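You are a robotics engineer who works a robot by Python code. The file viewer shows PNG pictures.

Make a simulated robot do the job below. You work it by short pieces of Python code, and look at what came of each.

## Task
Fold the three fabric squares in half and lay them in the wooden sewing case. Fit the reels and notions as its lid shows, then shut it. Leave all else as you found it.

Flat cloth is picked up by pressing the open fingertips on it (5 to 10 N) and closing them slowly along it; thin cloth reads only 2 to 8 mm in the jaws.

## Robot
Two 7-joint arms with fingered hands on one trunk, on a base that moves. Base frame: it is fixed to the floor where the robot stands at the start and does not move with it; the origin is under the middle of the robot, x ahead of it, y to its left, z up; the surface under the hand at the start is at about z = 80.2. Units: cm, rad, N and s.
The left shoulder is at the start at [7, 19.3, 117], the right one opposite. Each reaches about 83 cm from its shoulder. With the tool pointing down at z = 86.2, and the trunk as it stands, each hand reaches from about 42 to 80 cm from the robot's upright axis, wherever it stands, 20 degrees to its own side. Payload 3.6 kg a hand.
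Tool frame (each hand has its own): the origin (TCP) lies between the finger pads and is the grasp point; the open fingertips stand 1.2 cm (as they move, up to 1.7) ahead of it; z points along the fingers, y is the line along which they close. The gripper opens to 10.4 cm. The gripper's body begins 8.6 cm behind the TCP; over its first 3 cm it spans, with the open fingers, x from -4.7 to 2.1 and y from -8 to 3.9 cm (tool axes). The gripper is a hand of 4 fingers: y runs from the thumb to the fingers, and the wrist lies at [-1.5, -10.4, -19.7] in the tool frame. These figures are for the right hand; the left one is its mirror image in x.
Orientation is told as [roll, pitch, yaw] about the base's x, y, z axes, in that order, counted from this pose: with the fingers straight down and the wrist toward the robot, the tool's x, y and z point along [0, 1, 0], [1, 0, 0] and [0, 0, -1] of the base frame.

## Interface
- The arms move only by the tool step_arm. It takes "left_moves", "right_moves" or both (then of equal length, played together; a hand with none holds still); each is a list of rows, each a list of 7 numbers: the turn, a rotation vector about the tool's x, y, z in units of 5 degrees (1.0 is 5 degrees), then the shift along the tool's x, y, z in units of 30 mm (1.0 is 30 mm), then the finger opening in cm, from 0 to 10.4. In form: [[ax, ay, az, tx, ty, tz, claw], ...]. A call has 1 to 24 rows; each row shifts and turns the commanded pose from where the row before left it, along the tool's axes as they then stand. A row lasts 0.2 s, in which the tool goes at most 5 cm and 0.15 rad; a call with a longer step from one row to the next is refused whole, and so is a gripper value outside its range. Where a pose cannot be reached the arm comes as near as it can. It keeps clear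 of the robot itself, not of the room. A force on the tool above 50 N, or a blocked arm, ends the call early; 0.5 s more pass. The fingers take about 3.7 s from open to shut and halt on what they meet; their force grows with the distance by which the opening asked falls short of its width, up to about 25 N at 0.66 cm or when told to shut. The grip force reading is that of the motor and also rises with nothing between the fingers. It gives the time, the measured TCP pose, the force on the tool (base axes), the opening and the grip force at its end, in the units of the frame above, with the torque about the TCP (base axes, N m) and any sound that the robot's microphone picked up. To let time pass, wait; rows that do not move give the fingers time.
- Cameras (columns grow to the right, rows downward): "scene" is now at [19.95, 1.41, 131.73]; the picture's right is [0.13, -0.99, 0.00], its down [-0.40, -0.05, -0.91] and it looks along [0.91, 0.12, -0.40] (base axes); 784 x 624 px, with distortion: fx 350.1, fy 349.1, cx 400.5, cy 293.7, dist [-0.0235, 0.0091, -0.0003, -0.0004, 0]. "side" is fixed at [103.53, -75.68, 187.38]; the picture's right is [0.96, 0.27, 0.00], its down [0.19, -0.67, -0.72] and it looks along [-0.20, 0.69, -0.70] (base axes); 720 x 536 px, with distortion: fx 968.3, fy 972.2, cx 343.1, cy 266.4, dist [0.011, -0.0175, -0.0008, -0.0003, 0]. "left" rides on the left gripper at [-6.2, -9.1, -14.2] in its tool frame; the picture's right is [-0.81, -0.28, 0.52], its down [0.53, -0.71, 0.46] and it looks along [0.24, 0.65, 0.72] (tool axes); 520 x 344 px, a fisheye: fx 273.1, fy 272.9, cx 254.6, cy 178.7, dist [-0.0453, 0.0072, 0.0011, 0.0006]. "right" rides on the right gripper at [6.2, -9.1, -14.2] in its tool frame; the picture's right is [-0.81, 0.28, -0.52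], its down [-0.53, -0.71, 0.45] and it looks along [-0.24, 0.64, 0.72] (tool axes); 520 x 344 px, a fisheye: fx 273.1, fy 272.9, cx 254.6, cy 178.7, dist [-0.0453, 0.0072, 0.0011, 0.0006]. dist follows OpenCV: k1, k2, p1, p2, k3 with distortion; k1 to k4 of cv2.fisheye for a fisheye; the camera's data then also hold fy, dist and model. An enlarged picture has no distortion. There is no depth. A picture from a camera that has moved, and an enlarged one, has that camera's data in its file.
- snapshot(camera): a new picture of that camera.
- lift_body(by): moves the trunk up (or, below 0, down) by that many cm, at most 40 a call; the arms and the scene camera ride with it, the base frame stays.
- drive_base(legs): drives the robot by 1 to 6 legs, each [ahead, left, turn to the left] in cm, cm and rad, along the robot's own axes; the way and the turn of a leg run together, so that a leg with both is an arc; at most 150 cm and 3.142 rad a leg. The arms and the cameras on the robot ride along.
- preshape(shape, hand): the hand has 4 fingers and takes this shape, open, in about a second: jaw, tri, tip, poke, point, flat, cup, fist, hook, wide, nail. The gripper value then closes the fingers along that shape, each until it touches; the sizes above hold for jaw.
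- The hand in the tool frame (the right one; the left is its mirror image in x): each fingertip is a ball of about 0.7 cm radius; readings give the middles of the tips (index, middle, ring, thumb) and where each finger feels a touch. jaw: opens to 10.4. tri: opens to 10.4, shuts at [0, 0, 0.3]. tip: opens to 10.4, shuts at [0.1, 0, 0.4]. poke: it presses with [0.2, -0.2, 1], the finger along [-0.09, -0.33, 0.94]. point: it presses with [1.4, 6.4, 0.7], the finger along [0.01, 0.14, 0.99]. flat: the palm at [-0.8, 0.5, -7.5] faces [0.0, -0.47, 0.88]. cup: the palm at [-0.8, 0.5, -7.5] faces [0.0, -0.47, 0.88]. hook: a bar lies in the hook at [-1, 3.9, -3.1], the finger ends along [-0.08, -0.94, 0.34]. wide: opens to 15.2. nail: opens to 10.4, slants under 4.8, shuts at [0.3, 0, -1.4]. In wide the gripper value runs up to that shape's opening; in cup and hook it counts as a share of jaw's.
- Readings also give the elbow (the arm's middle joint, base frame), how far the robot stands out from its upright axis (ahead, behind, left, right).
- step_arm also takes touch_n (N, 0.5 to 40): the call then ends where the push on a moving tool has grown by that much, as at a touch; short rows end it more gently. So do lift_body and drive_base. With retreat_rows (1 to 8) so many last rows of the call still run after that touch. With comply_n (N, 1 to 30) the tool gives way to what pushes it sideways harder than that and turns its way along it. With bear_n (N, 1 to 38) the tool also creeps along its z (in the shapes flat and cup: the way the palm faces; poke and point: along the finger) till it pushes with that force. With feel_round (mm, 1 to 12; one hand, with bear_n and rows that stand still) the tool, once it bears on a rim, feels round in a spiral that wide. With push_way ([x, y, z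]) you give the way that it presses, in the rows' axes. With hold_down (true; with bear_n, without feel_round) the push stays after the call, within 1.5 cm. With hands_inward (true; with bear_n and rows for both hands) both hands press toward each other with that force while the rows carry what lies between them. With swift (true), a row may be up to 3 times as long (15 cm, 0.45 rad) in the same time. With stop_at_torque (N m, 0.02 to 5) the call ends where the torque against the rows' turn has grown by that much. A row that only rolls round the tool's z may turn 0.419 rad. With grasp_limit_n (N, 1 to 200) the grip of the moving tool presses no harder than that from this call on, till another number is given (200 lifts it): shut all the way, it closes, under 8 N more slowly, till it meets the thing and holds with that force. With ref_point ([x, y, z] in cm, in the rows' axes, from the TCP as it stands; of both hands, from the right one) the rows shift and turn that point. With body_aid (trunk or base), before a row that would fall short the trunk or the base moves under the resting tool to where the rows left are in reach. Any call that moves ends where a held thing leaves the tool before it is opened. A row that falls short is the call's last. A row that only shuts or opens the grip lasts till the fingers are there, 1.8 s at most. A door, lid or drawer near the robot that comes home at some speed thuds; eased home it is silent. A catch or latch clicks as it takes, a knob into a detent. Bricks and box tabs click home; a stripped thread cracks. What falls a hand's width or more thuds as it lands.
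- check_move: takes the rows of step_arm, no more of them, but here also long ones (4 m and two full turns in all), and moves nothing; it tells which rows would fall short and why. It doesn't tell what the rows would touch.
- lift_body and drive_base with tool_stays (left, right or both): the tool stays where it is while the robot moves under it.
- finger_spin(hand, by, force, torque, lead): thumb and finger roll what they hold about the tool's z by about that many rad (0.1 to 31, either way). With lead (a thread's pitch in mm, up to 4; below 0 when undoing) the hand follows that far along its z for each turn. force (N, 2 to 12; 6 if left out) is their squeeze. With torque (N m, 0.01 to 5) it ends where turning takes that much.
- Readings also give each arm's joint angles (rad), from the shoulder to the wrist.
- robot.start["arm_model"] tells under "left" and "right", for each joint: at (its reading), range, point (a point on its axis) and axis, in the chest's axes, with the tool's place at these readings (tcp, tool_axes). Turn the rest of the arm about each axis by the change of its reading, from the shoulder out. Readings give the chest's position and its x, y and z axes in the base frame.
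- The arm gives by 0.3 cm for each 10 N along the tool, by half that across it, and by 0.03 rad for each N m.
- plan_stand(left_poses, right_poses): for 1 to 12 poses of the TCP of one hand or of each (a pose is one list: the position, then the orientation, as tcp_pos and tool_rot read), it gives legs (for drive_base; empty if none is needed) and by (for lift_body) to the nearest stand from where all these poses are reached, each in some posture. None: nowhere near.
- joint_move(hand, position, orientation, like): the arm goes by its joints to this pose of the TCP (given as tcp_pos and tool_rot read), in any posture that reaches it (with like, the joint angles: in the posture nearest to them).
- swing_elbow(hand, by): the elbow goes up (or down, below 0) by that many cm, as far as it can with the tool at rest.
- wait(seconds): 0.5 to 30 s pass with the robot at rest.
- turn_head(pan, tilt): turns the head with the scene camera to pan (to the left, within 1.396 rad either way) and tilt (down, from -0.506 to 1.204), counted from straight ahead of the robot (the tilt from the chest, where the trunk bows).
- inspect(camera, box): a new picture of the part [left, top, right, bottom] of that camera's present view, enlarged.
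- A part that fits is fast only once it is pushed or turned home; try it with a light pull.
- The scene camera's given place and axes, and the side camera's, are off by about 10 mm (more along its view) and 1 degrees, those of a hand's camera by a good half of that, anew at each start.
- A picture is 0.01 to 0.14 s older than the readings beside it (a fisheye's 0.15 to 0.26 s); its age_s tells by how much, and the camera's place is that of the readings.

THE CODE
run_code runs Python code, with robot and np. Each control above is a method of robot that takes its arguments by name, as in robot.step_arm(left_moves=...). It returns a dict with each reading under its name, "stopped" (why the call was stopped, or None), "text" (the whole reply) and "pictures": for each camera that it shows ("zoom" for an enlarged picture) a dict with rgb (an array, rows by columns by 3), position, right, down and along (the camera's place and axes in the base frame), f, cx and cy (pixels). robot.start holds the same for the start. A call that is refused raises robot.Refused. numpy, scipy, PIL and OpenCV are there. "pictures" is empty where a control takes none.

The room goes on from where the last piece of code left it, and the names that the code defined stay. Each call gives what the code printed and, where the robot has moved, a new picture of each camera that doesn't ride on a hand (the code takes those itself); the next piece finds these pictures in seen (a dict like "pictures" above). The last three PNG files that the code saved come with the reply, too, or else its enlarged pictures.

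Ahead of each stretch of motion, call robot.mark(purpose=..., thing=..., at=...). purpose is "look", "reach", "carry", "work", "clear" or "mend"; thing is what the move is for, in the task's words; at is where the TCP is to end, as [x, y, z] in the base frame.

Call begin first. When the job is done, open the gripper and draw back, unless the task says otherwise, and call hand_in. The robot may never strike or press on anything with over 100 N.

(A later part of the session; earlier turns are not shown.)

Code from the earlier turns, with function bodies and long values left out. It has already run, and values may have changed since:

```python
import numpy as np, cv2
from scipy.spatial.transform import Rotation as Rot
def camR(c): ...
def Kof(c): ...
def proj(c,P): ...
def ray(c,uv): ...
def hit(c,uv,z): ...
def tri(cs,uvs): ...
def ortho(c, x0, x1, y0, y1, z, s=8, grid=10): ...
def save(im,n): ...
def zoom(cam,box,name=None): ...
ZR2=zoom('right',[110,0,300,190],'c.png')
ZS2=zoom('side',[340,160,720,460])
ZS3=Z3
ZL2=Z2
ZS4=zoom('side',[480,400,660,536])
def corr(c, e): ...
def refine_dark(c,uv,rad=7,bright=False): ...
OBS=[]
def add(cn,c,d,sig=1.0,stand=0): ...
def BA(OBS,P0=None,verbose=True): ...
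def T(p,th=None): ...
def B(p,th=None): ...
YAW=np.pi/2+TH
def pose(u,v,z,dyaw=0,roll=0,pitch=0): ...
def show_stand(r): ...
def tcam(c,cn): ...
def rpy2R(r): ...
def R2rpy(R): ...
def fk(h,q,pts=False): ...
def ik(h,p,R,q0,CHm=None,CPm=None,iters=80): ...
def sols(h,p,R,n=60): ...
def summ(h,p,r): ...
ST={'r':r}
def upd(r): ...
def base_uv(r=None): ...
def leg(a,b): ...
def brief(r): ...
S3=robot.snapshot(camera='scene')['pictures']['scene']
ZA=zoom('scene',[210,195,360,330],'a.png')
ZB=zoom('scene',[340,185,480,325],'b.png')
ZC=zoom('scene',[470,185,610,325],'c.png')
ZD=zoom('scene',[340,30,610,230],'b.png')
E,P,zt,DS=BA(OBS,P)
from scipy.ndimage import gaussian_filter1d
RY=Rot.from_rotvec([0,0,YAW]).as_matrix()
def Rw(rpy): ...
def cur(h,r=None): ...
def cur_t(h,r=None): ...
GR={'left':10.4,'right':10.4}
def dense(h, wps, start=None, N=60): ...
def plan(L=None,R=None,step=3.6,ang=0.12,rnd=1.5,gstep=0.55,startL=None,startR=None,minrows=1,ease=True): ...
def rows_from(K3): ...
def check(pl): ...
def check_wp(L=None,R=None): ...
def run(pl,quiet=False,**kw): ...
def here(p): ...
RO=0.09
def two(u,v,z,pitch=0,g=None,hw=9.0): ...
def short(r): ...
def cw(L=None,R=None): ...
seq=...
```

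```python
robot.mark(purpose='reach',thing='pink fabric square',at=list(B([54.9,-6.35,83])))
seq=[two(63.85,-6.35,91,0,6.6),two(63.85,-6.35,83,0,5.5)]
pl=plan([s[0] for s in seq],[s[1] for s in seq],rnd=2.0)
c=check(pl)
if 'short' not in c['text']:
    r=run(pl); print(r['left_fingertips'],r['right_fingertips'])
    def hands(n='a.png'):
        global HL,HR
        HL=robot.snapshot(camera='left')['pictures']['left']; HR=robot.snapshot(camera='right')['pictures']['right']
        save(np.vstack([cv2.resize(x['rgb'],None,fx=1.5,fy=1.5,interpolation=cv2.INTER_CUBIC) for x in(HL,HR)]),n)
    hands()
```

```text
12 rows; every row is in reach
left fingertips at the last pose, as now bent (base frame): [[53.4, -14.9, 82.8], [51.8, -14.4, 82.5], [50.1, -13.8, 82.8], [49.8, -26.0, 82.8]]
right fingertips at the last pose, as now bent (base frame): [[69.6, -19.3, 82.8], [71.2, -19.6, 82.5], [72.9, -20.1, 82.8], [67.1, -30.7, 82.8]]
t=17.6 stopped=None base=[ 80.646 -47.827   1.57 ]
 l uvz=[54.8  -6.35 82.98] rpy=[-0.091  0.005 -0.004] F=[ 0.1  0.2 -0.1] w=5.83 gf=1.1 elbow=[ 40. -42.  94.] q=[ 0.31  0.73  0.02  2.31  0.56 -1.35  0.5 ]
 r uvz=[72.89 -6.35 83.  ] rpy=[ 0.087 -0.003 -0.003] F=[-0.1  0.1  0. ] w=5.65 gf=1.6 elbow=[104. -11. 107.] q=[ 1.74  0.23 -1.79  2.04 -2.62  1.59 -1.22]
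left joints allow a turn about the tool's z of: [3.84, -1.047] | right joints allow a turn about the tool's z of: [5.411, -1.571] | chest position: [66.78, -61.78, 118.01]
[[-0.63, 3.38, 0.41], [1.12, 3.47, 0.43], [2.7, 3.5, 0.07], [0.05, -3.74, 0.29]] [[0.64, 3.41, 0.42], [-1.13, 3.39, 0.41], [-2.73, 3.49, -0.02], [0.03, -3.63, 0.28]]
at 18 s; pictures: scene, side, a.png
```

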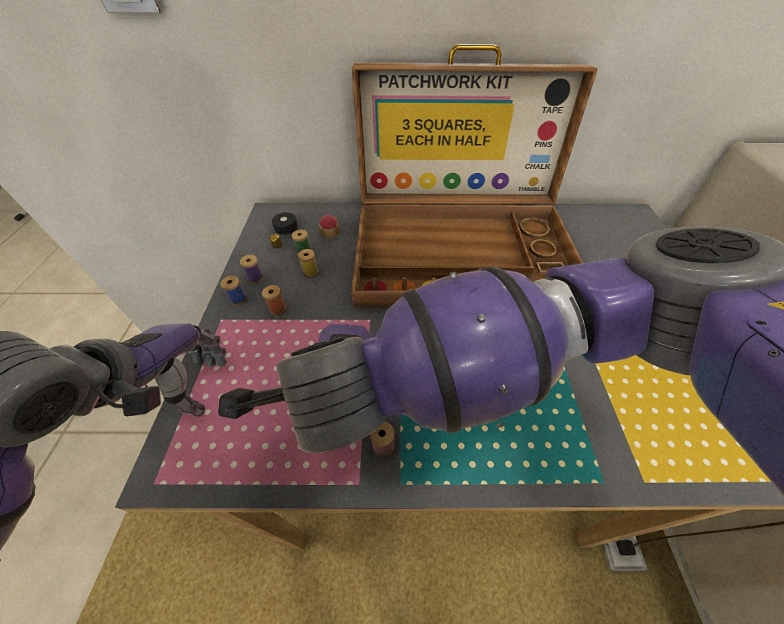

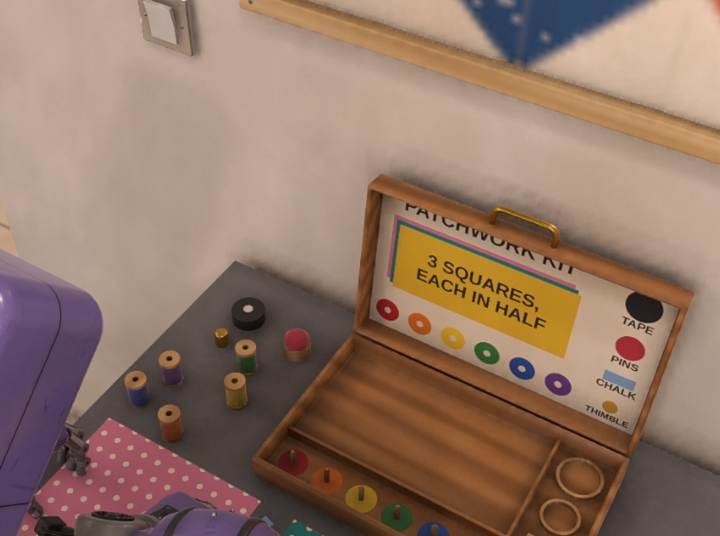

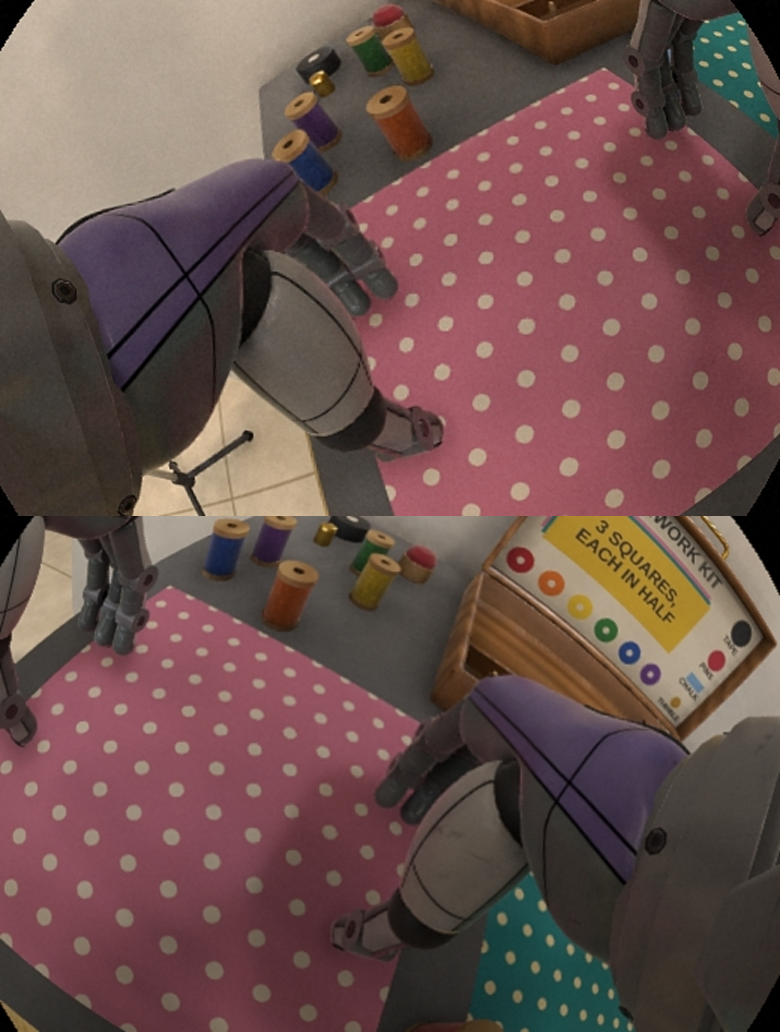

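```python
robot.mark(purpose='reach',thing='pink fabric square',at=list(B([54.85,-6.25,81.3])))
seq=[two(63.85,-6.25,81.9,-0.02),two(63.85,-6.25,81.2,-0.02)]
pl=plan([s[0] for s in seq],[s[1] for s in seq],step=0.5,rnd=0,ease=False)
r=run(pl,touch_n=3)
robot.mark(purpose='work',thing='pink fabric square',at=list(B([54.85,-6.25,81.3])))
def still(g): return [0,0,0,0,0,0,float(g)]
rows=[still(5.5)]*4
r=upd(robot.step_arm(left_moves=rows,right_moves=rows,bear_n=7)); brief(r); print(r['left_fingertips'],r['right_fingertips'])
```

```text
t=19.1 stopped=stopped in row 4 (left hand): the force on the tool changed by as much as was asked; the commanded pose now lies on the row's line, as far along as the tool got base=[ 80.646 -47.827   1.57 ]
 l uvz=[54.9  -6.3  81.56] rpy=[-0.091 -0.019  0.002] F=[0.1 0.  0. ] w=5.48 gf=0.0 elbow=[ 41. -43.  93.] q=[ 0.28  0.7   0.01  2.29  0.52 -1.28  0.48]
 r uvz=[72.84 -6.3  81.53] rpy=[ 0.087 -0.012  0.005] F=[-0.  -0.3  0.1] w=5.60 gf=0.0 elbow=[104. -11. 106.] q=[ 1.72  0.23 -1.82  2.01 -2.66  1.56 -1.21]
left joints allow a turn about the tool's z of: [3.84, -1.047] | right joints allow a turn about the tool's z of: [5.411, -1.92] | chest position: [66.78, -61.8, 118.0] | stopped in row 4 (left hand): the force on the tool changed by as much as was asked; the commanded pose now lies on the row's line, as far along as the tool got
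t=20.4 stopped=None base=[ 80.646 -47.827   1.57 ]
 l uvz=[54.92 -6.25 81.54] rpy=[-0.089 -0.019  0.002] F=[ 0.  -0.5  6.3] w=5.54 gf=0.0 elbow=[ 41. -43.  93.] q=[ 0.28  0.7   0.    2.29  0.52 -1.28  0.48]
 r uvz=[72.76 -6.21 81.41] rpy=[ 0.092 -0.023  0.004] F=[0.9 0.  6.2] w=5.42 gf=0.1 elbow=[104. -12. 106.] q=[ 1.72  0.23 -1.83  2.01 -2.68  1.56 -1.2 ]
left_mean force: [0.01, -0.05, 6.48] | left_touch: [-, [1.55, 3.39, 1.29], -, -] | right_mean force: [0.9, -0.27, 5.31] | left joints allow a turn about the tool's z of: [3.84, -1.047] | right joints allow a turn about the tool's z of: [5.411, -1.92] | chest position: [66.79, -61.86, 118.01]
[[-0.63, 3.38, 0.41], [1.12, 3.47, 0.43], [2.7, 3.5, 0.07], [0.08, -3.53, 0.29]] [[0.64, 3.41, 0.42], [-1.07, 3.33, 0.48], [-2.73, 3.49, -0.02], [-0.04, -3.46, 0.25]]
at 20 s; pictures: scene, side
```

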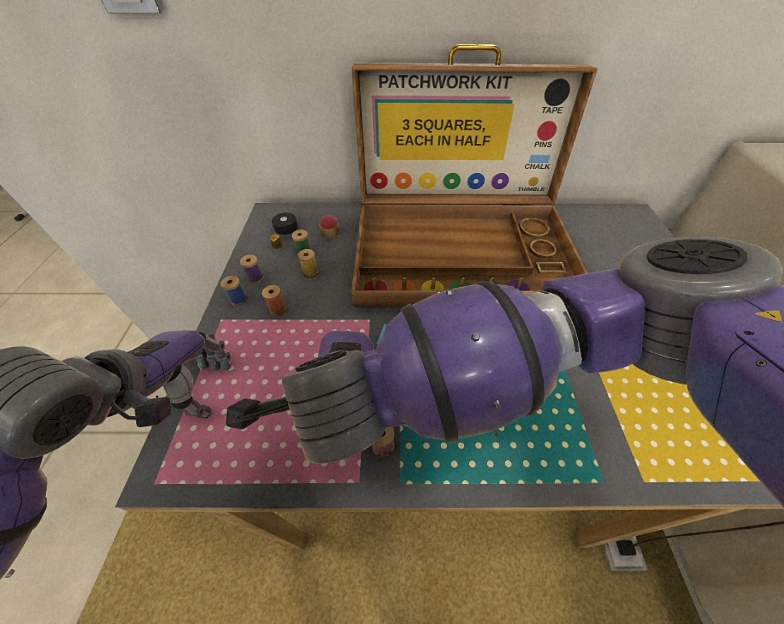

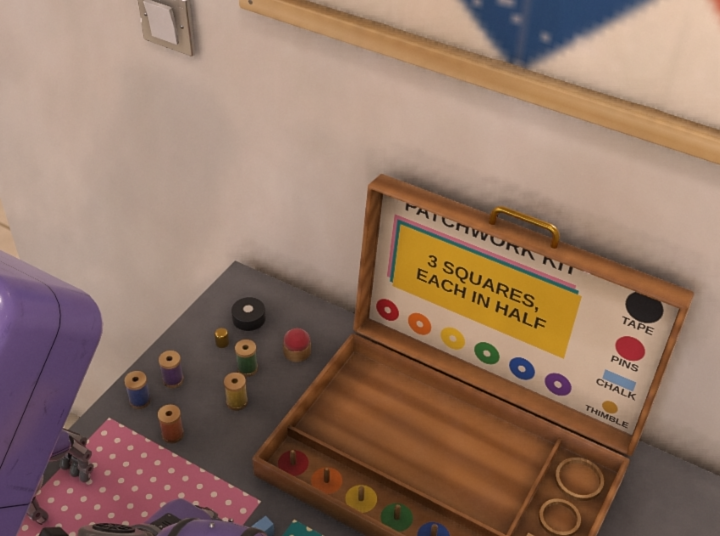

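```python
r=ST['r']
for h in('left','right'): print(h,np.round(T(r[h+'_ft_torque']),3),np.round(T(r[h+'_wrist_force']),2))
def tool2w(h,pt,r=None):
    p,R=cur(h,r); return p+R@np.asarray(pt,float)
def zoom_at(cam,pw,half=40,name=None):
    c=robot.snapshot(camera=cam)['pictures'][cam]
    u,v=proj(corr(c,E[cam]),pw)[0]; H,W=c['rgb'].shape[:2]
    u=np.clip(u,half,W-half); v=np.clip(v,half,H-half)
    return zoom(cam,[u-half,v-half,u+half,v+half],name)
z1=zoom_at('right',tool2w('left',[0,0,0]),55,'a.png')
z2=zoom_at('left',tool2w('right',[0,0,0]),55,'b.png')
z3=zoom_at('scene',tool2w('left',[0,0,0]),55,'c.png')
```

```text
left [-0.207  0.038  0.   ] [ 0.03 -0.51  6.3 ]
right [ 0.18  -0.055 -0.01 ] [0.92 0.04 6.2 ]
at 20 s; pictures: a.png, b.png, c.png
```

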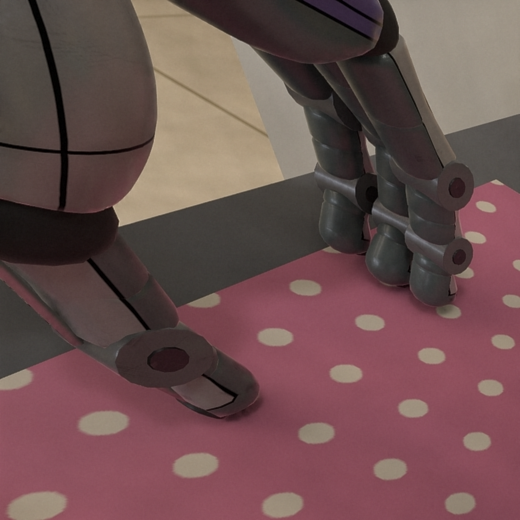

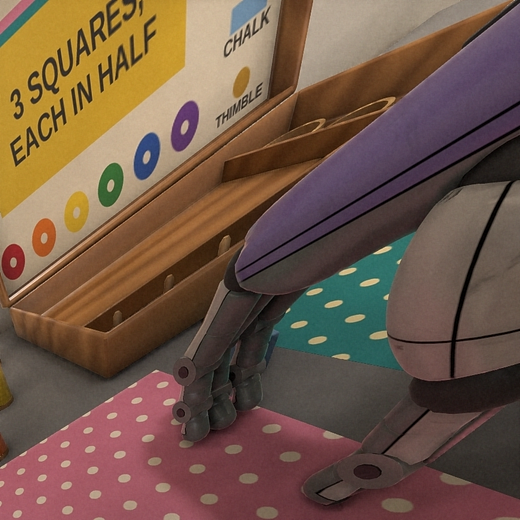

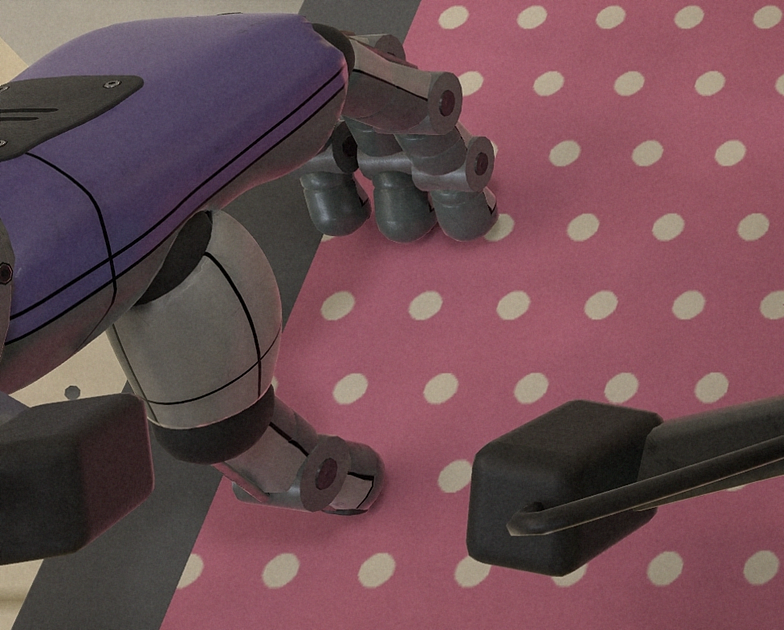

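```python
rows=[still(g) for g in np.arange(5.15,2.6,-0.35)]
r=upd(robot.step_arm(left_moves=rows,right_moves=rows,bear_n=8)); GR['left']=GR['right']=rows[-1][6]; brief(r); print(r['left_fingertips'],r['right_fingertips'])
for h in('left','right'): print(h,np.round(T(r[h+'_ft_torque']),3))
hands('a.png')
z3=zoom('scene',[140,300,400,500],'b.png')
```

```text
t=21.7 stopped=stopped in row 2 (left hand): the held thing left the tool; the commanded pose is now the measured one base=[ 80.646 -47.827   1.57 ]
 l uvz=[54.88 -6.03 81.56] rpy=[-0.087 -0.031  0.002] F=[-0.1  0.8  2.8] w=4.55 gf=0.0 elbow=[ 41. -43.  93.] q=[ 0.28  0.7   0.01  2.29  0.51 -1.27  0.48]
 r uvz=[72.72 -6.05 81.46] rpy=[ 0.092 -0.028  0.005] F=[-0.2  0.7  2.5] w=4.55 gf=0.1 elbow=[104. -11. 106.] q=[ 1.72  0.23 -1.83  2.01 -2.68  1.56 -1.2 ]
left_mean force: [0.5, 0.75, 5.11] | left_touch: [-, [1.5, 3.14, 1.39], -, -] | right_mean force: [0.74, 1.2, 6.88] | left joints allow a turn about the tool's z of: [3.84, -1.047] | right joints allow a turn about the tool's z of: [5.411, -1.92] | chest position: [66.79, -61.8, 118.0] | stopped in row 2 (left hand): the held thing left the tool; the commanded pose is now the measured one
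[[-0.59, 3.14, 0.41], [1.11, 3.19, 0.41], [2.75, 3.25, 0.01], [0.03, -2.96, 0.38]] [[0.55, 3.1, 0.47], [-1.1, 3.12, 0.36], [-2.66, 3.09, 0.02], [0.02, -2.98, 0.29]]
left [ 0.032 -0.002 -0.01 ]
right [ 0.022 -0.004 -0.02 ]
at 22 s; pictures: scene, side, a.png, b.png
```

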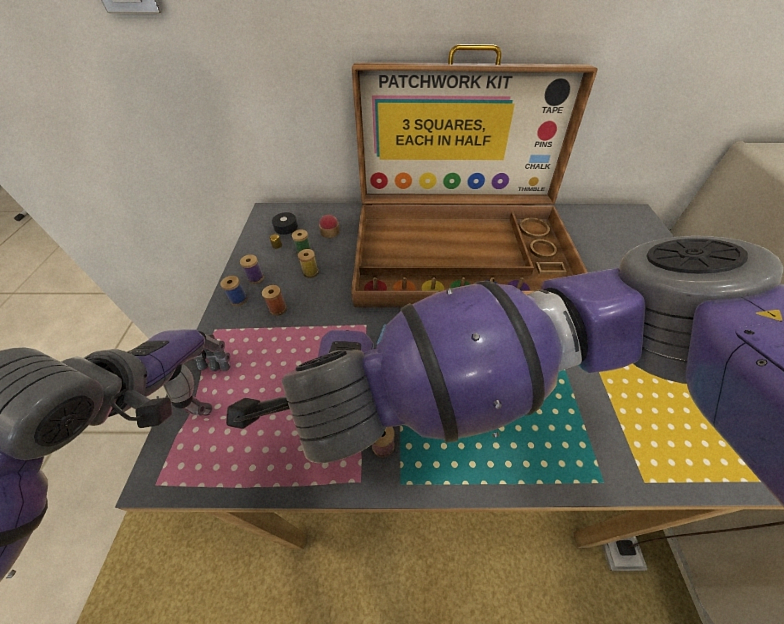

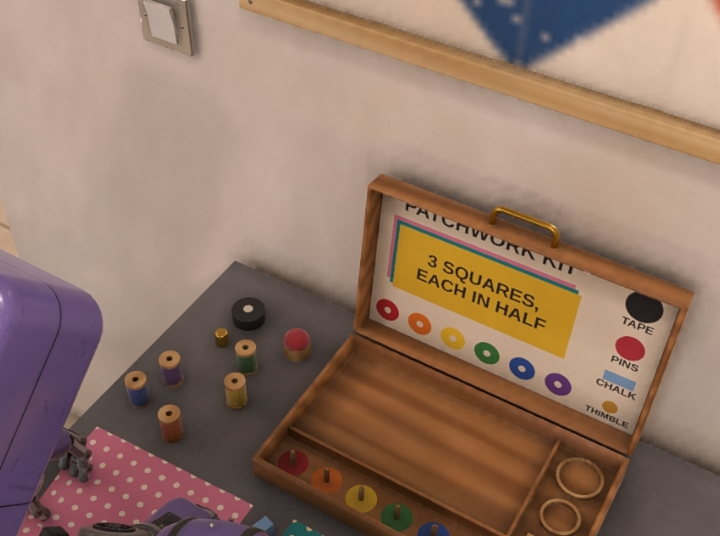

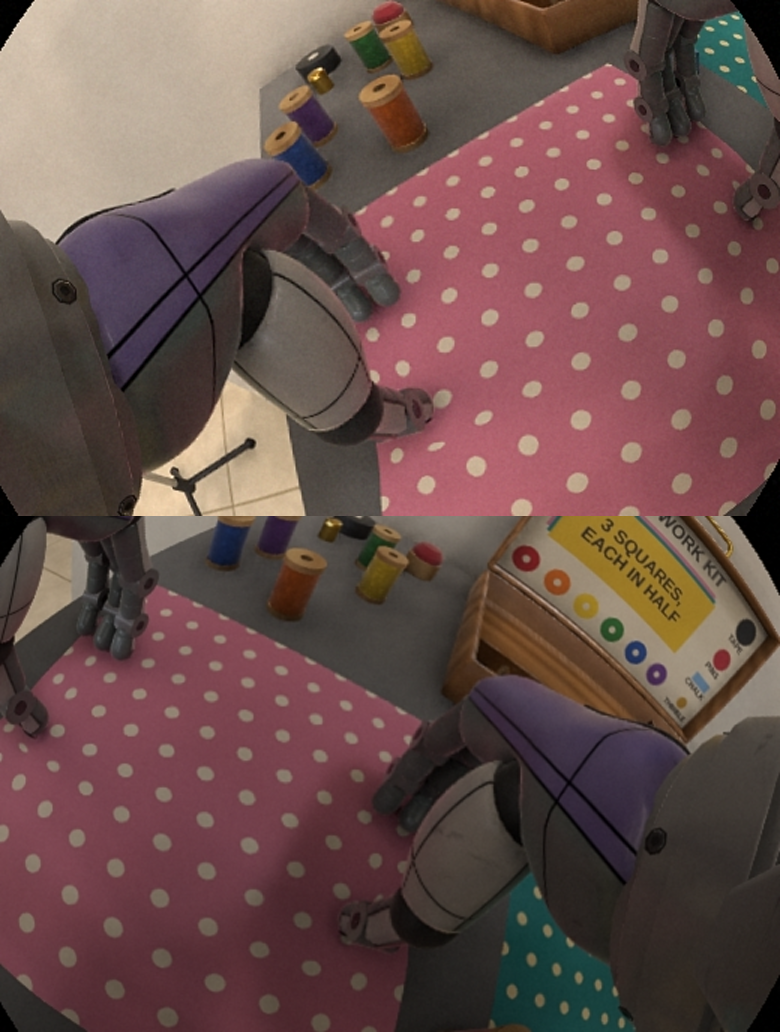

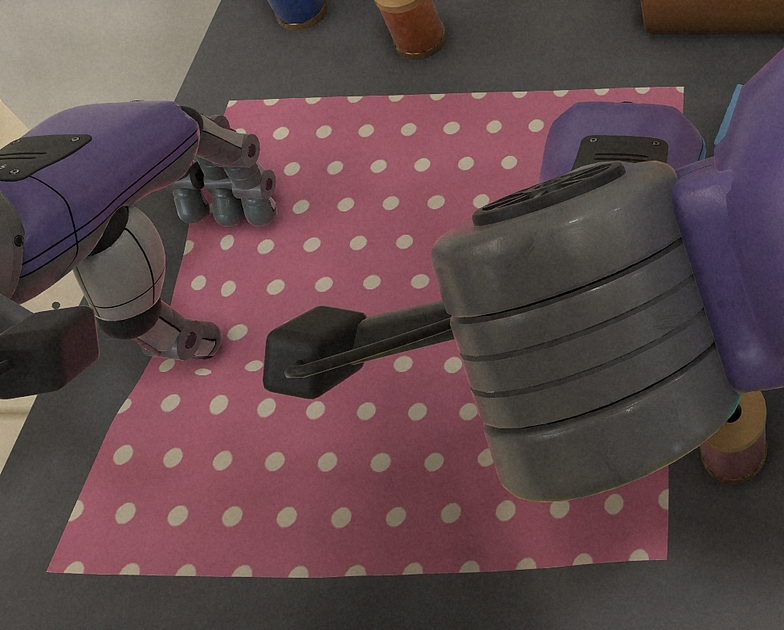

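```python
save(ortho(tcam(z3,'scene'),46,82,-23,10,80.3,22,grid=2.5),'a.png')
save(np.hstack([ortho(tcam(HL,'left'),46,82,-23,10,80.3,16,grid=2.5),ortho(tcam(HR,'right'),46,82,-23,10,80.3,16,grid=2.5)]),'b.png')
z1=zoom_at('right',tool2w('left',[0,-2,0]),70,'c.png')
```

```text
at 22 s; pictures: a.png, b.png, c.png
```

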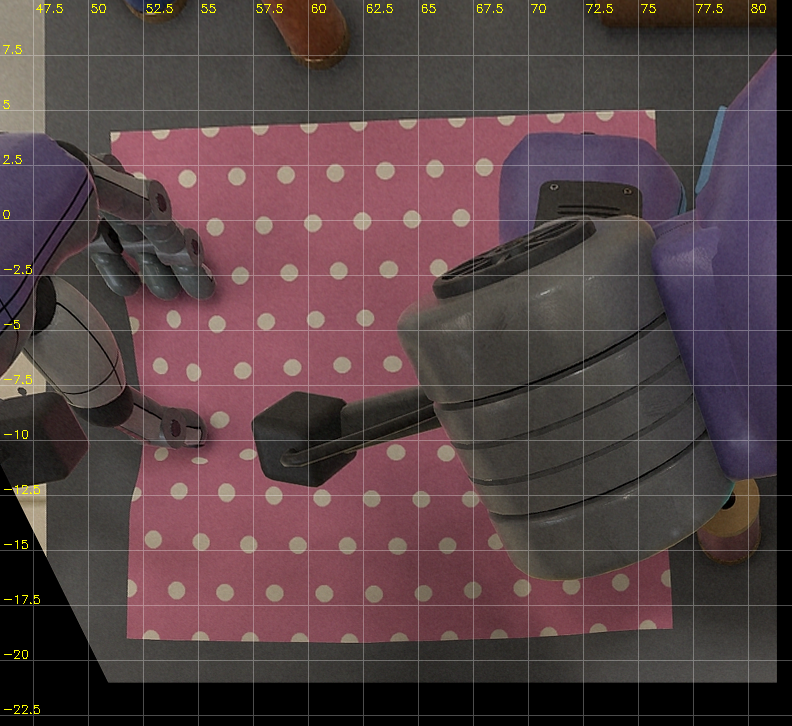

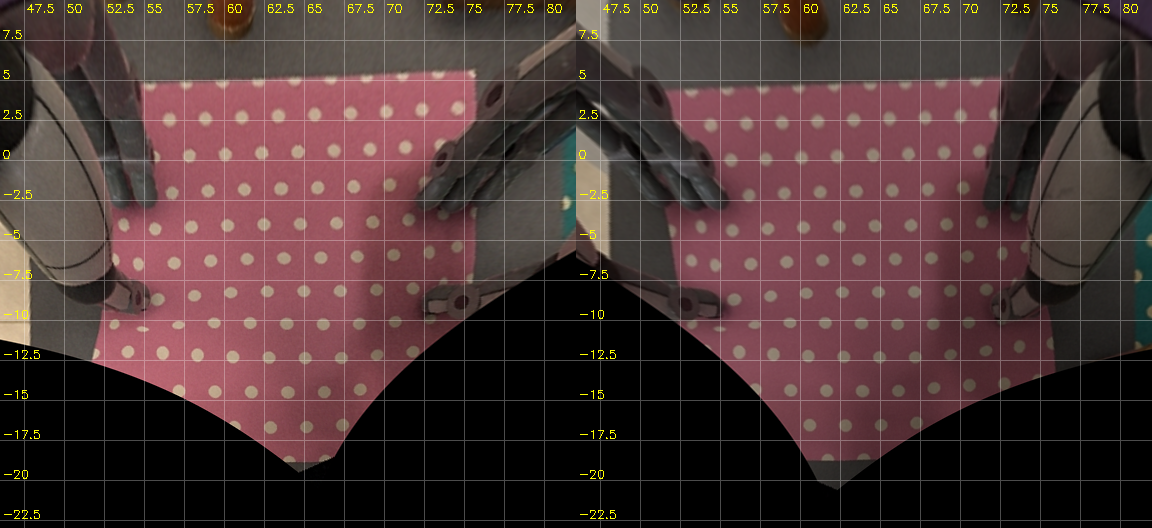

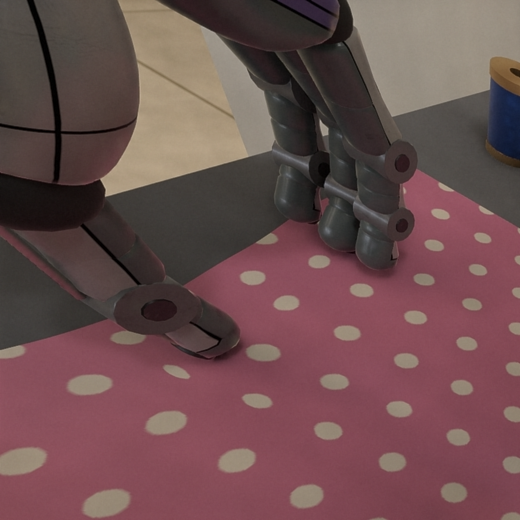

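```python
rows=[still(4.55)]*2+[still(g) for g in np.arange(4.1,-0.1,-0.45)]+[still(0)]*3
r=upd(robot.step_arm(left_moves=rows,right_moves=rows,bear_n=7)); GR['left']=GR['right']=0; brief(r); print(r['left_fingertips'],r['right_fingertips'])
for h in('left','right'): print(h,np.round(T(r[h+'_ft_torque']),3))
hands('a.png')
z3=zoom('scene',[140,300,400,500],'b.png')
save(ortho(tcam(z3,'scene'),46,82,-23,10,80.3,22,grid=2.5),'c.png')
```

```text
t=23.0 stopped=stopped in row 2 (left hand): the held thing left the tool; the commanded pose is now the measured one base=[ 80.646 -47.827   1.57 ]
 l uvz=[54.88 -6.07 81.57] rpy=[-0.087 -0.03   0.002] F=[0.5 1.6 3.1] w=4.26 gf=0.0 elbow=[ 41. -43.  93.] q=[ 0.28  0.7   0.01  2.29  0.51 -1.27  0.48]
 r uvz=[72.74 -6.19 81.37] rpy=[ 0.093 -0.024  0.005] F=[ 0.1 -0.1  0.2] w=3.02 gf=8.7 elbow=[104. -11. 106.] q=[ 1.72  0.23 -1.83  2.01 -2.68  1.56 -1.2 ]
left_mean force: [-0.52, -2.0, 4.38] | right_mean force: [0.22, -2.85, 5.49] | left joints allow a turn about the tool's z of: [3.84, -1.047] | right joints allow a turn about the tool's z of: [5.411, -1.92] | chest position: [66.78, -61.79, 118.0] | stopped in row 2 (left hand): the held thing left the tool; the commanded pose is now the measured one
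[[-0.57, 2.99, 0.39], [1.13, 3.13, 0.4], [2.7, 3.05, 0.0], [-0.08, -2.78, 0.27]] [[0.59, 1.78, 0.31], [-1.09, 2.18, 0.28], [-2.72, 1.9, -0.01], [0.1, -1.47, 0.1]]
left [-0.064  0.045  0.01 ]
right [0.019 0.005 0.   ]
at 24 s; pictures: scene, side, a.png, b.png, c.png
```

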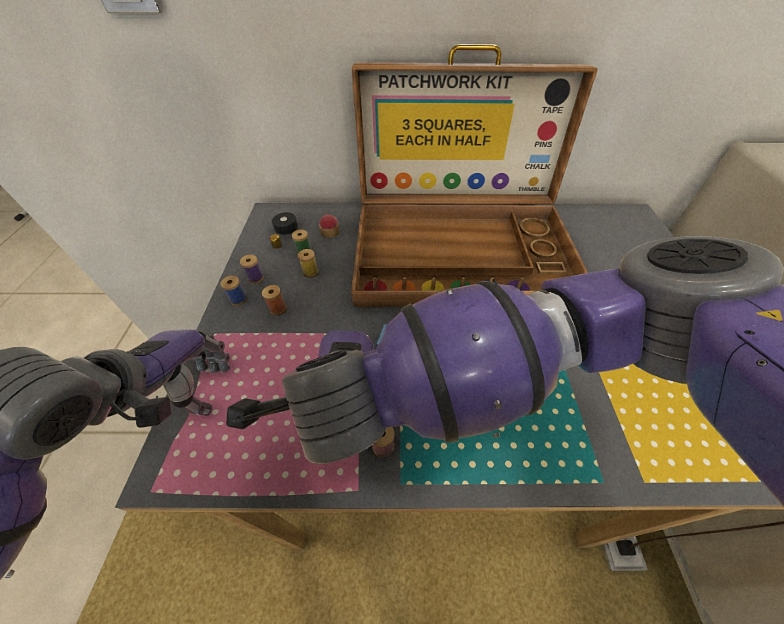

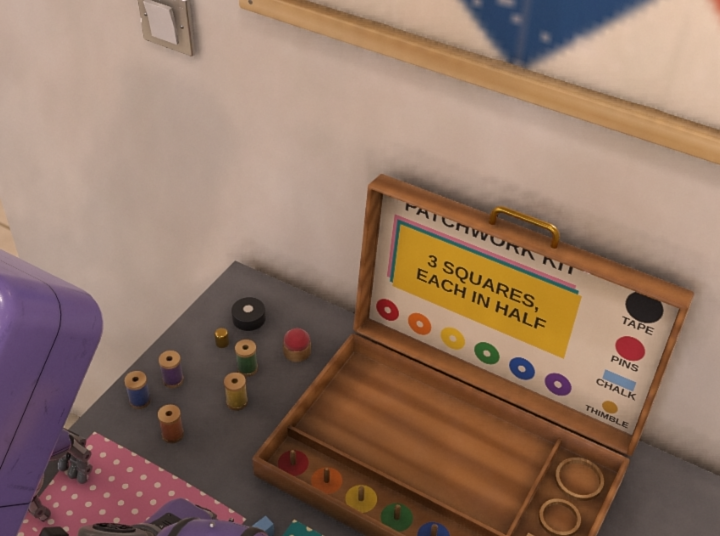

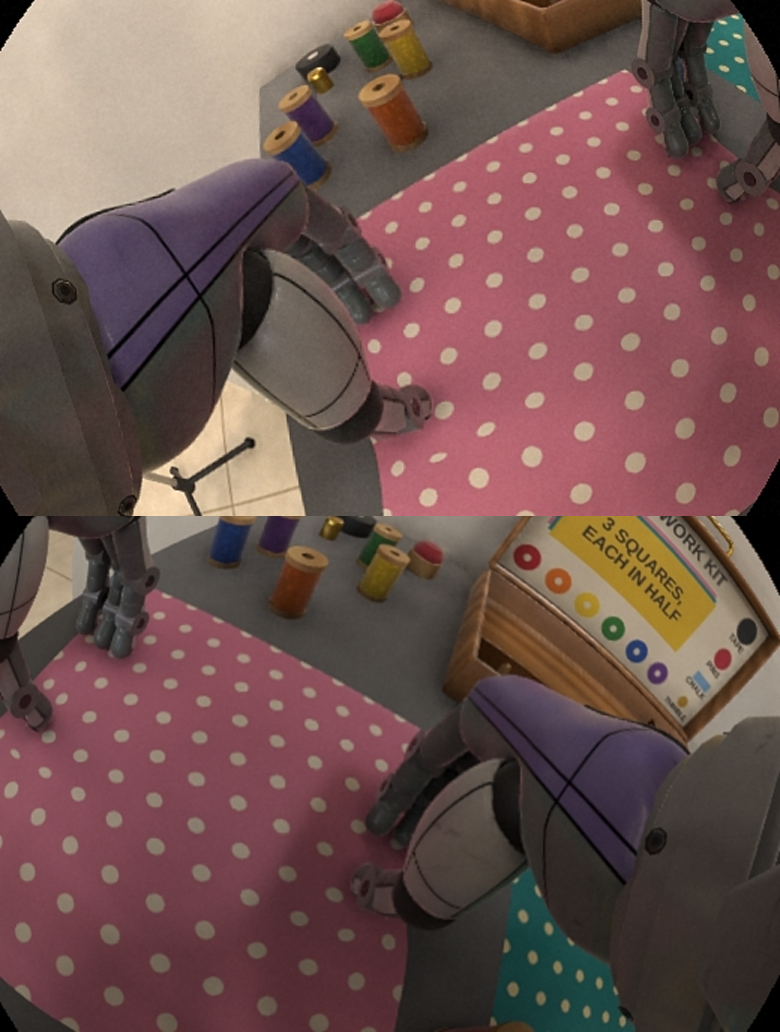

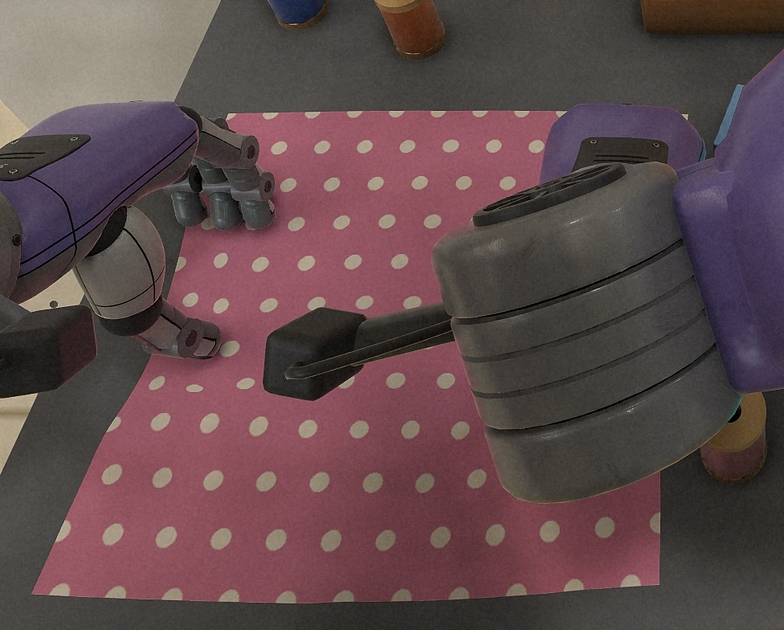

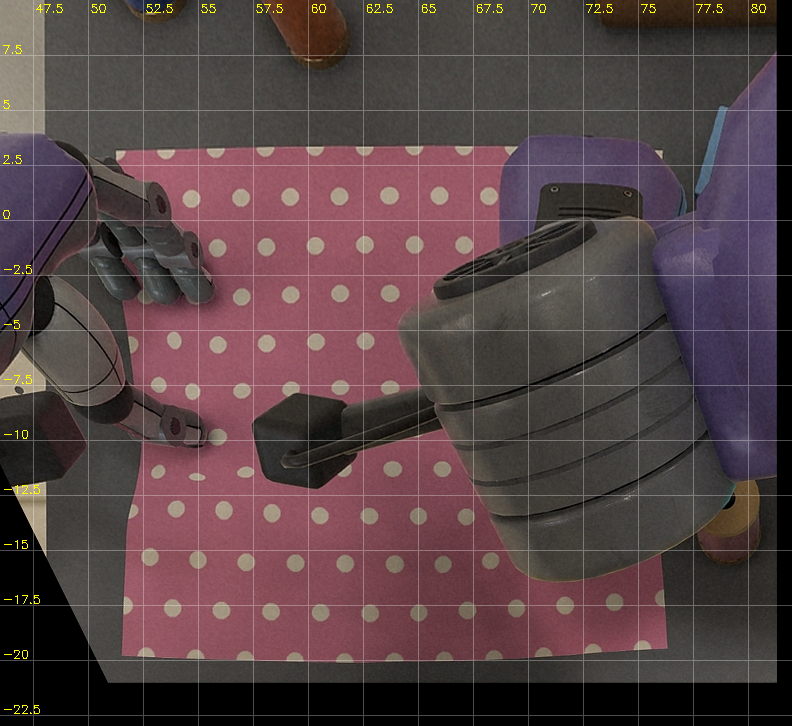

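```python
r=upd(robot.snapshot(camera='left')); print(r['text'])
z1=zoom_at('right',tool2w('left',[0,-1,0]),55,'a.png')
z2=zoom_at('left',tool2w('right',[0,0,0]),45,'b.png')
z4=zoom_at('right',tool2w('right',[0,0,0]),60,'c.png')
```

```text
taken
Traceback (most recent call last):
  File "code23", line 3, in <module>
    z1=zoom_at('right',tool2w('left',[0,-1,0]),55,'a.png')
                       ~~~~~~^^^^^^^^^^^^^^^^^
  File "code19", line 5, in tool2w
    p,R=cur(h,r); return p+R@np.asarray(pt,float)
        ~~~^^^^^
  File "code15", line 7, in cur
    r=r or ST['r']; return np.array(r[h+'_tcp_pos'],float),rpy2R(r[h+'_tool_rot'])
                                    ~^^^^^^^^^^^^^^
KeyError: 'left_tcp_pos'
at 24 s; pictures: none, as the robot has not moved
```

```python
r=upd(robot.wait(seconds=0.5)); brief(r); print(r['left_fingertips'],r['right_fingertips'])
z1=zoom_at('right',tool2w('left',[0,-1,0]),55,'a.png')
z2=zoom_at('left',tool2w('right',[0,0,0]),45,'b.png')
z4=zoom_at('right',tool2w('right',[0,0,0]),60,'c.png')
```

```text
t=24.7 stopped=None base=[ 80.646 -47.827   1.57 ]
 l uvz=[54.88 -6.15 81.59] rpy=[-0.087 -0.026  0.002] F=[ 0.1 -0.1  3.9] w=4.64 gf=0.0 elbow=[ 41. -43.  93.] q=[ 0.28  0.7   0.01  2.29  0.51 -1.27  0.48]
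 r uvz=[72.74 -6.17 81.47] rpy=[ 0.093 -0.023  0.005] F=[-0.1  0.2  2.6] w=4.64 gf=0.1 elbow=[104. -11. 106.] q=[ 1.72  0.23 -1.82  2.01 -2.68  1.56 -1.2 ]
left_mean force: [0.14, 0.17, 3.77] | right_mean force: [0.42, 0.44, 2.71] | chest position: [66.79, -61.82, 118.01]
[[-0.57, 2.99, 0.39], [1.15, 2.95, 0.45], [2.7, 3.05, 0.0], [-0.02, -3.25, 0.29]] [[0.61, 2.99, 0.39], [-1.12, 2.99, 0.49], [-2.65, 3.07, -0.01], [0.0, -3.17, 0.29]]
at 25 s; pictures: scene, side, a.png, b.png, c.png
```

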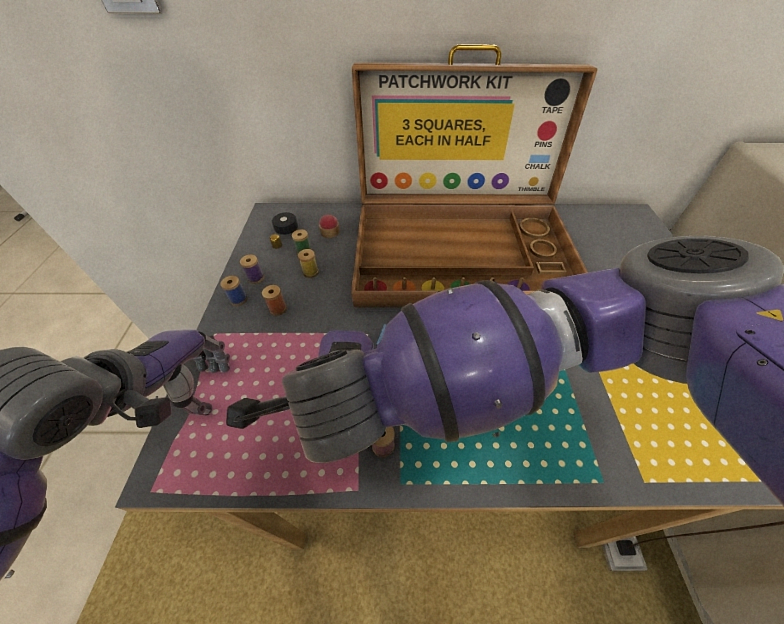

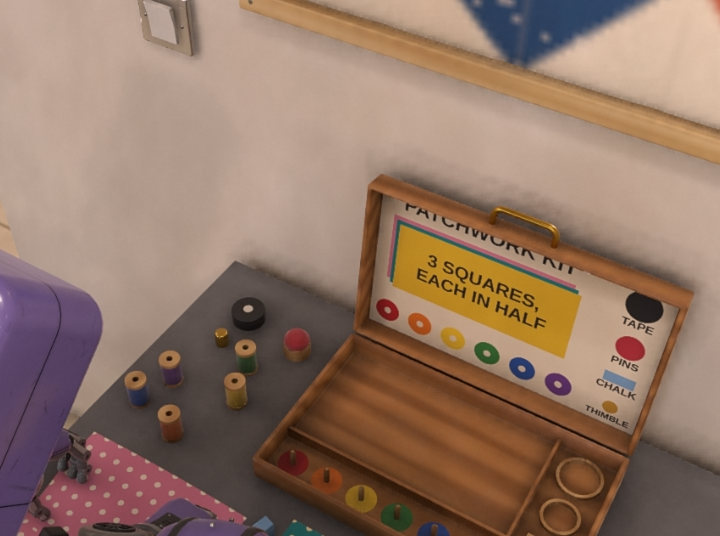

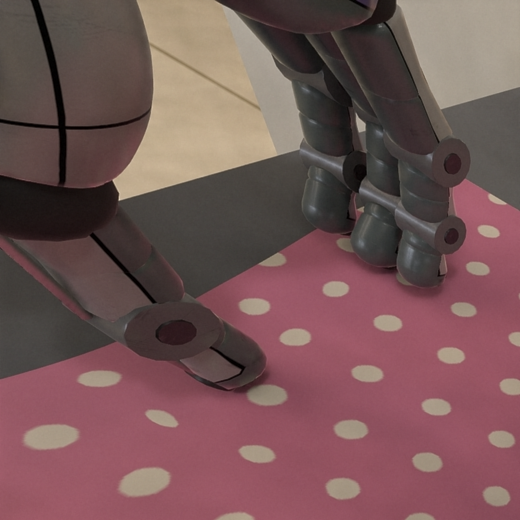

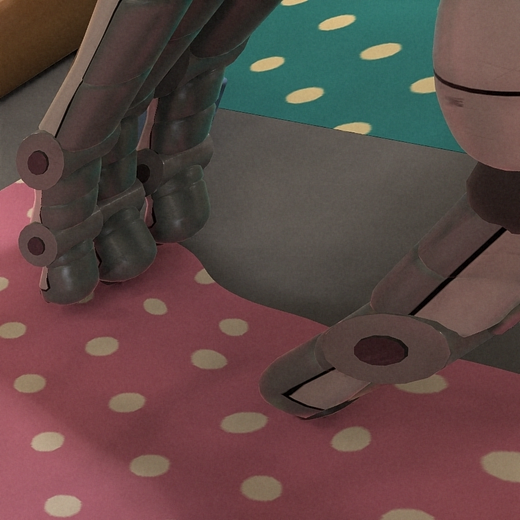

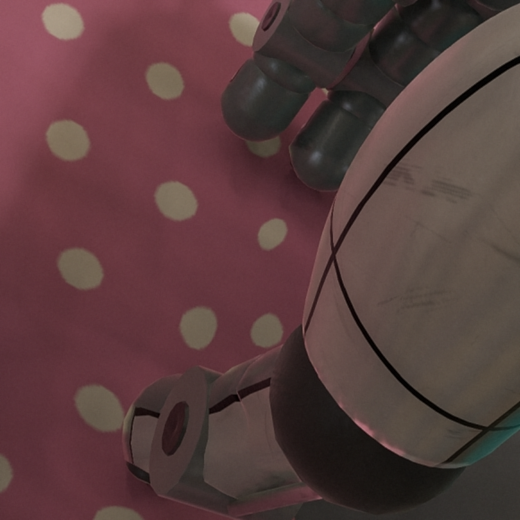

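```python
GR['left']=GR['right']=4.6
robot.mark(purpose='mend',thing='pink fabric square',at=list(B([55.2,-9.4,82.6])))
L=[((54.9,-6.15,82.8),None,4.6),((55.3,-9.4,82.8),(-RO,-0.03,0),7.0)]
R_=[((72.75,-6.17,82.8),None,4.6),((72.2,-9.4,82.8),(RO,-0.04,0),7.0)]
r=run(plan(L,R_,step=1.2,rnd=0.3))
print(r['left_fingertips'],r['right_fingertips'])
for h in('left','right'): print(h,np.round(T(r[h+'_ft_torque']),3))
z3=zoom('scene',[140,310,400,510])
save(ortho(tcam(z3,'scene'),46,82,-23,10,80.3,22,grid=2.5),'c.png')
hands('a.png')
save(np.hstack([ortho(tcam(HL,'left'),46,82,-23,10,80.3,16,grid=2.5),ortho(tcam(HR,'right'),46,82,-23,10,80.3,16,grid=2.5)]),'b.png')
```

```text
t=26.8 stopped=None base=[ 80.646 -47.827   1.57 ]
 l uvz=[55.28 -9.37 82.67] rpy=[-0.087 -0.028  0.002] F=[-0.1 -0.1 -0.4] w=7.08 gf=0.1 elbow=[ 41. -46.  94.] q=[ 0.15  0.71  0.08  2.41  0.5  -1.29  0.51]
 r uvz=[72.18 -9.35 82.72] rpy=[ 0.093 -0.033  0.005] F=[ 0.1 -0.2  0. ] w=7.08 gf=0.2 elbow=[103. -11. 106.] q=[ 1.71  0.19 -1.83  2.1  -2.68  1.68 -1.14]
left joints allow a turn about the tool's z of: [4.014, -1.047] | right joints allow a turn about the tool's z of: [5.236, -2.094] | chest position: [66.78, -61.78, 118.0]
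[[-0.59, 4.22, 0.41], [1.11, 4.17, 0.4], [2.72, 4.19, 0.03], [0.03, -4.22, 0.31]] [[0.56, 4.2, 0.41], [-1.11, 4.17, 0.46], [-2.74, 4.24, 0.07], [0.01, -4.31, 0.29]]
left [ 0.034 -0.012 -0.01 ]
right [0.026 0.017 0.01 ]
at 27 s; pictures: scene, side, c.png, a.png, b.png
```

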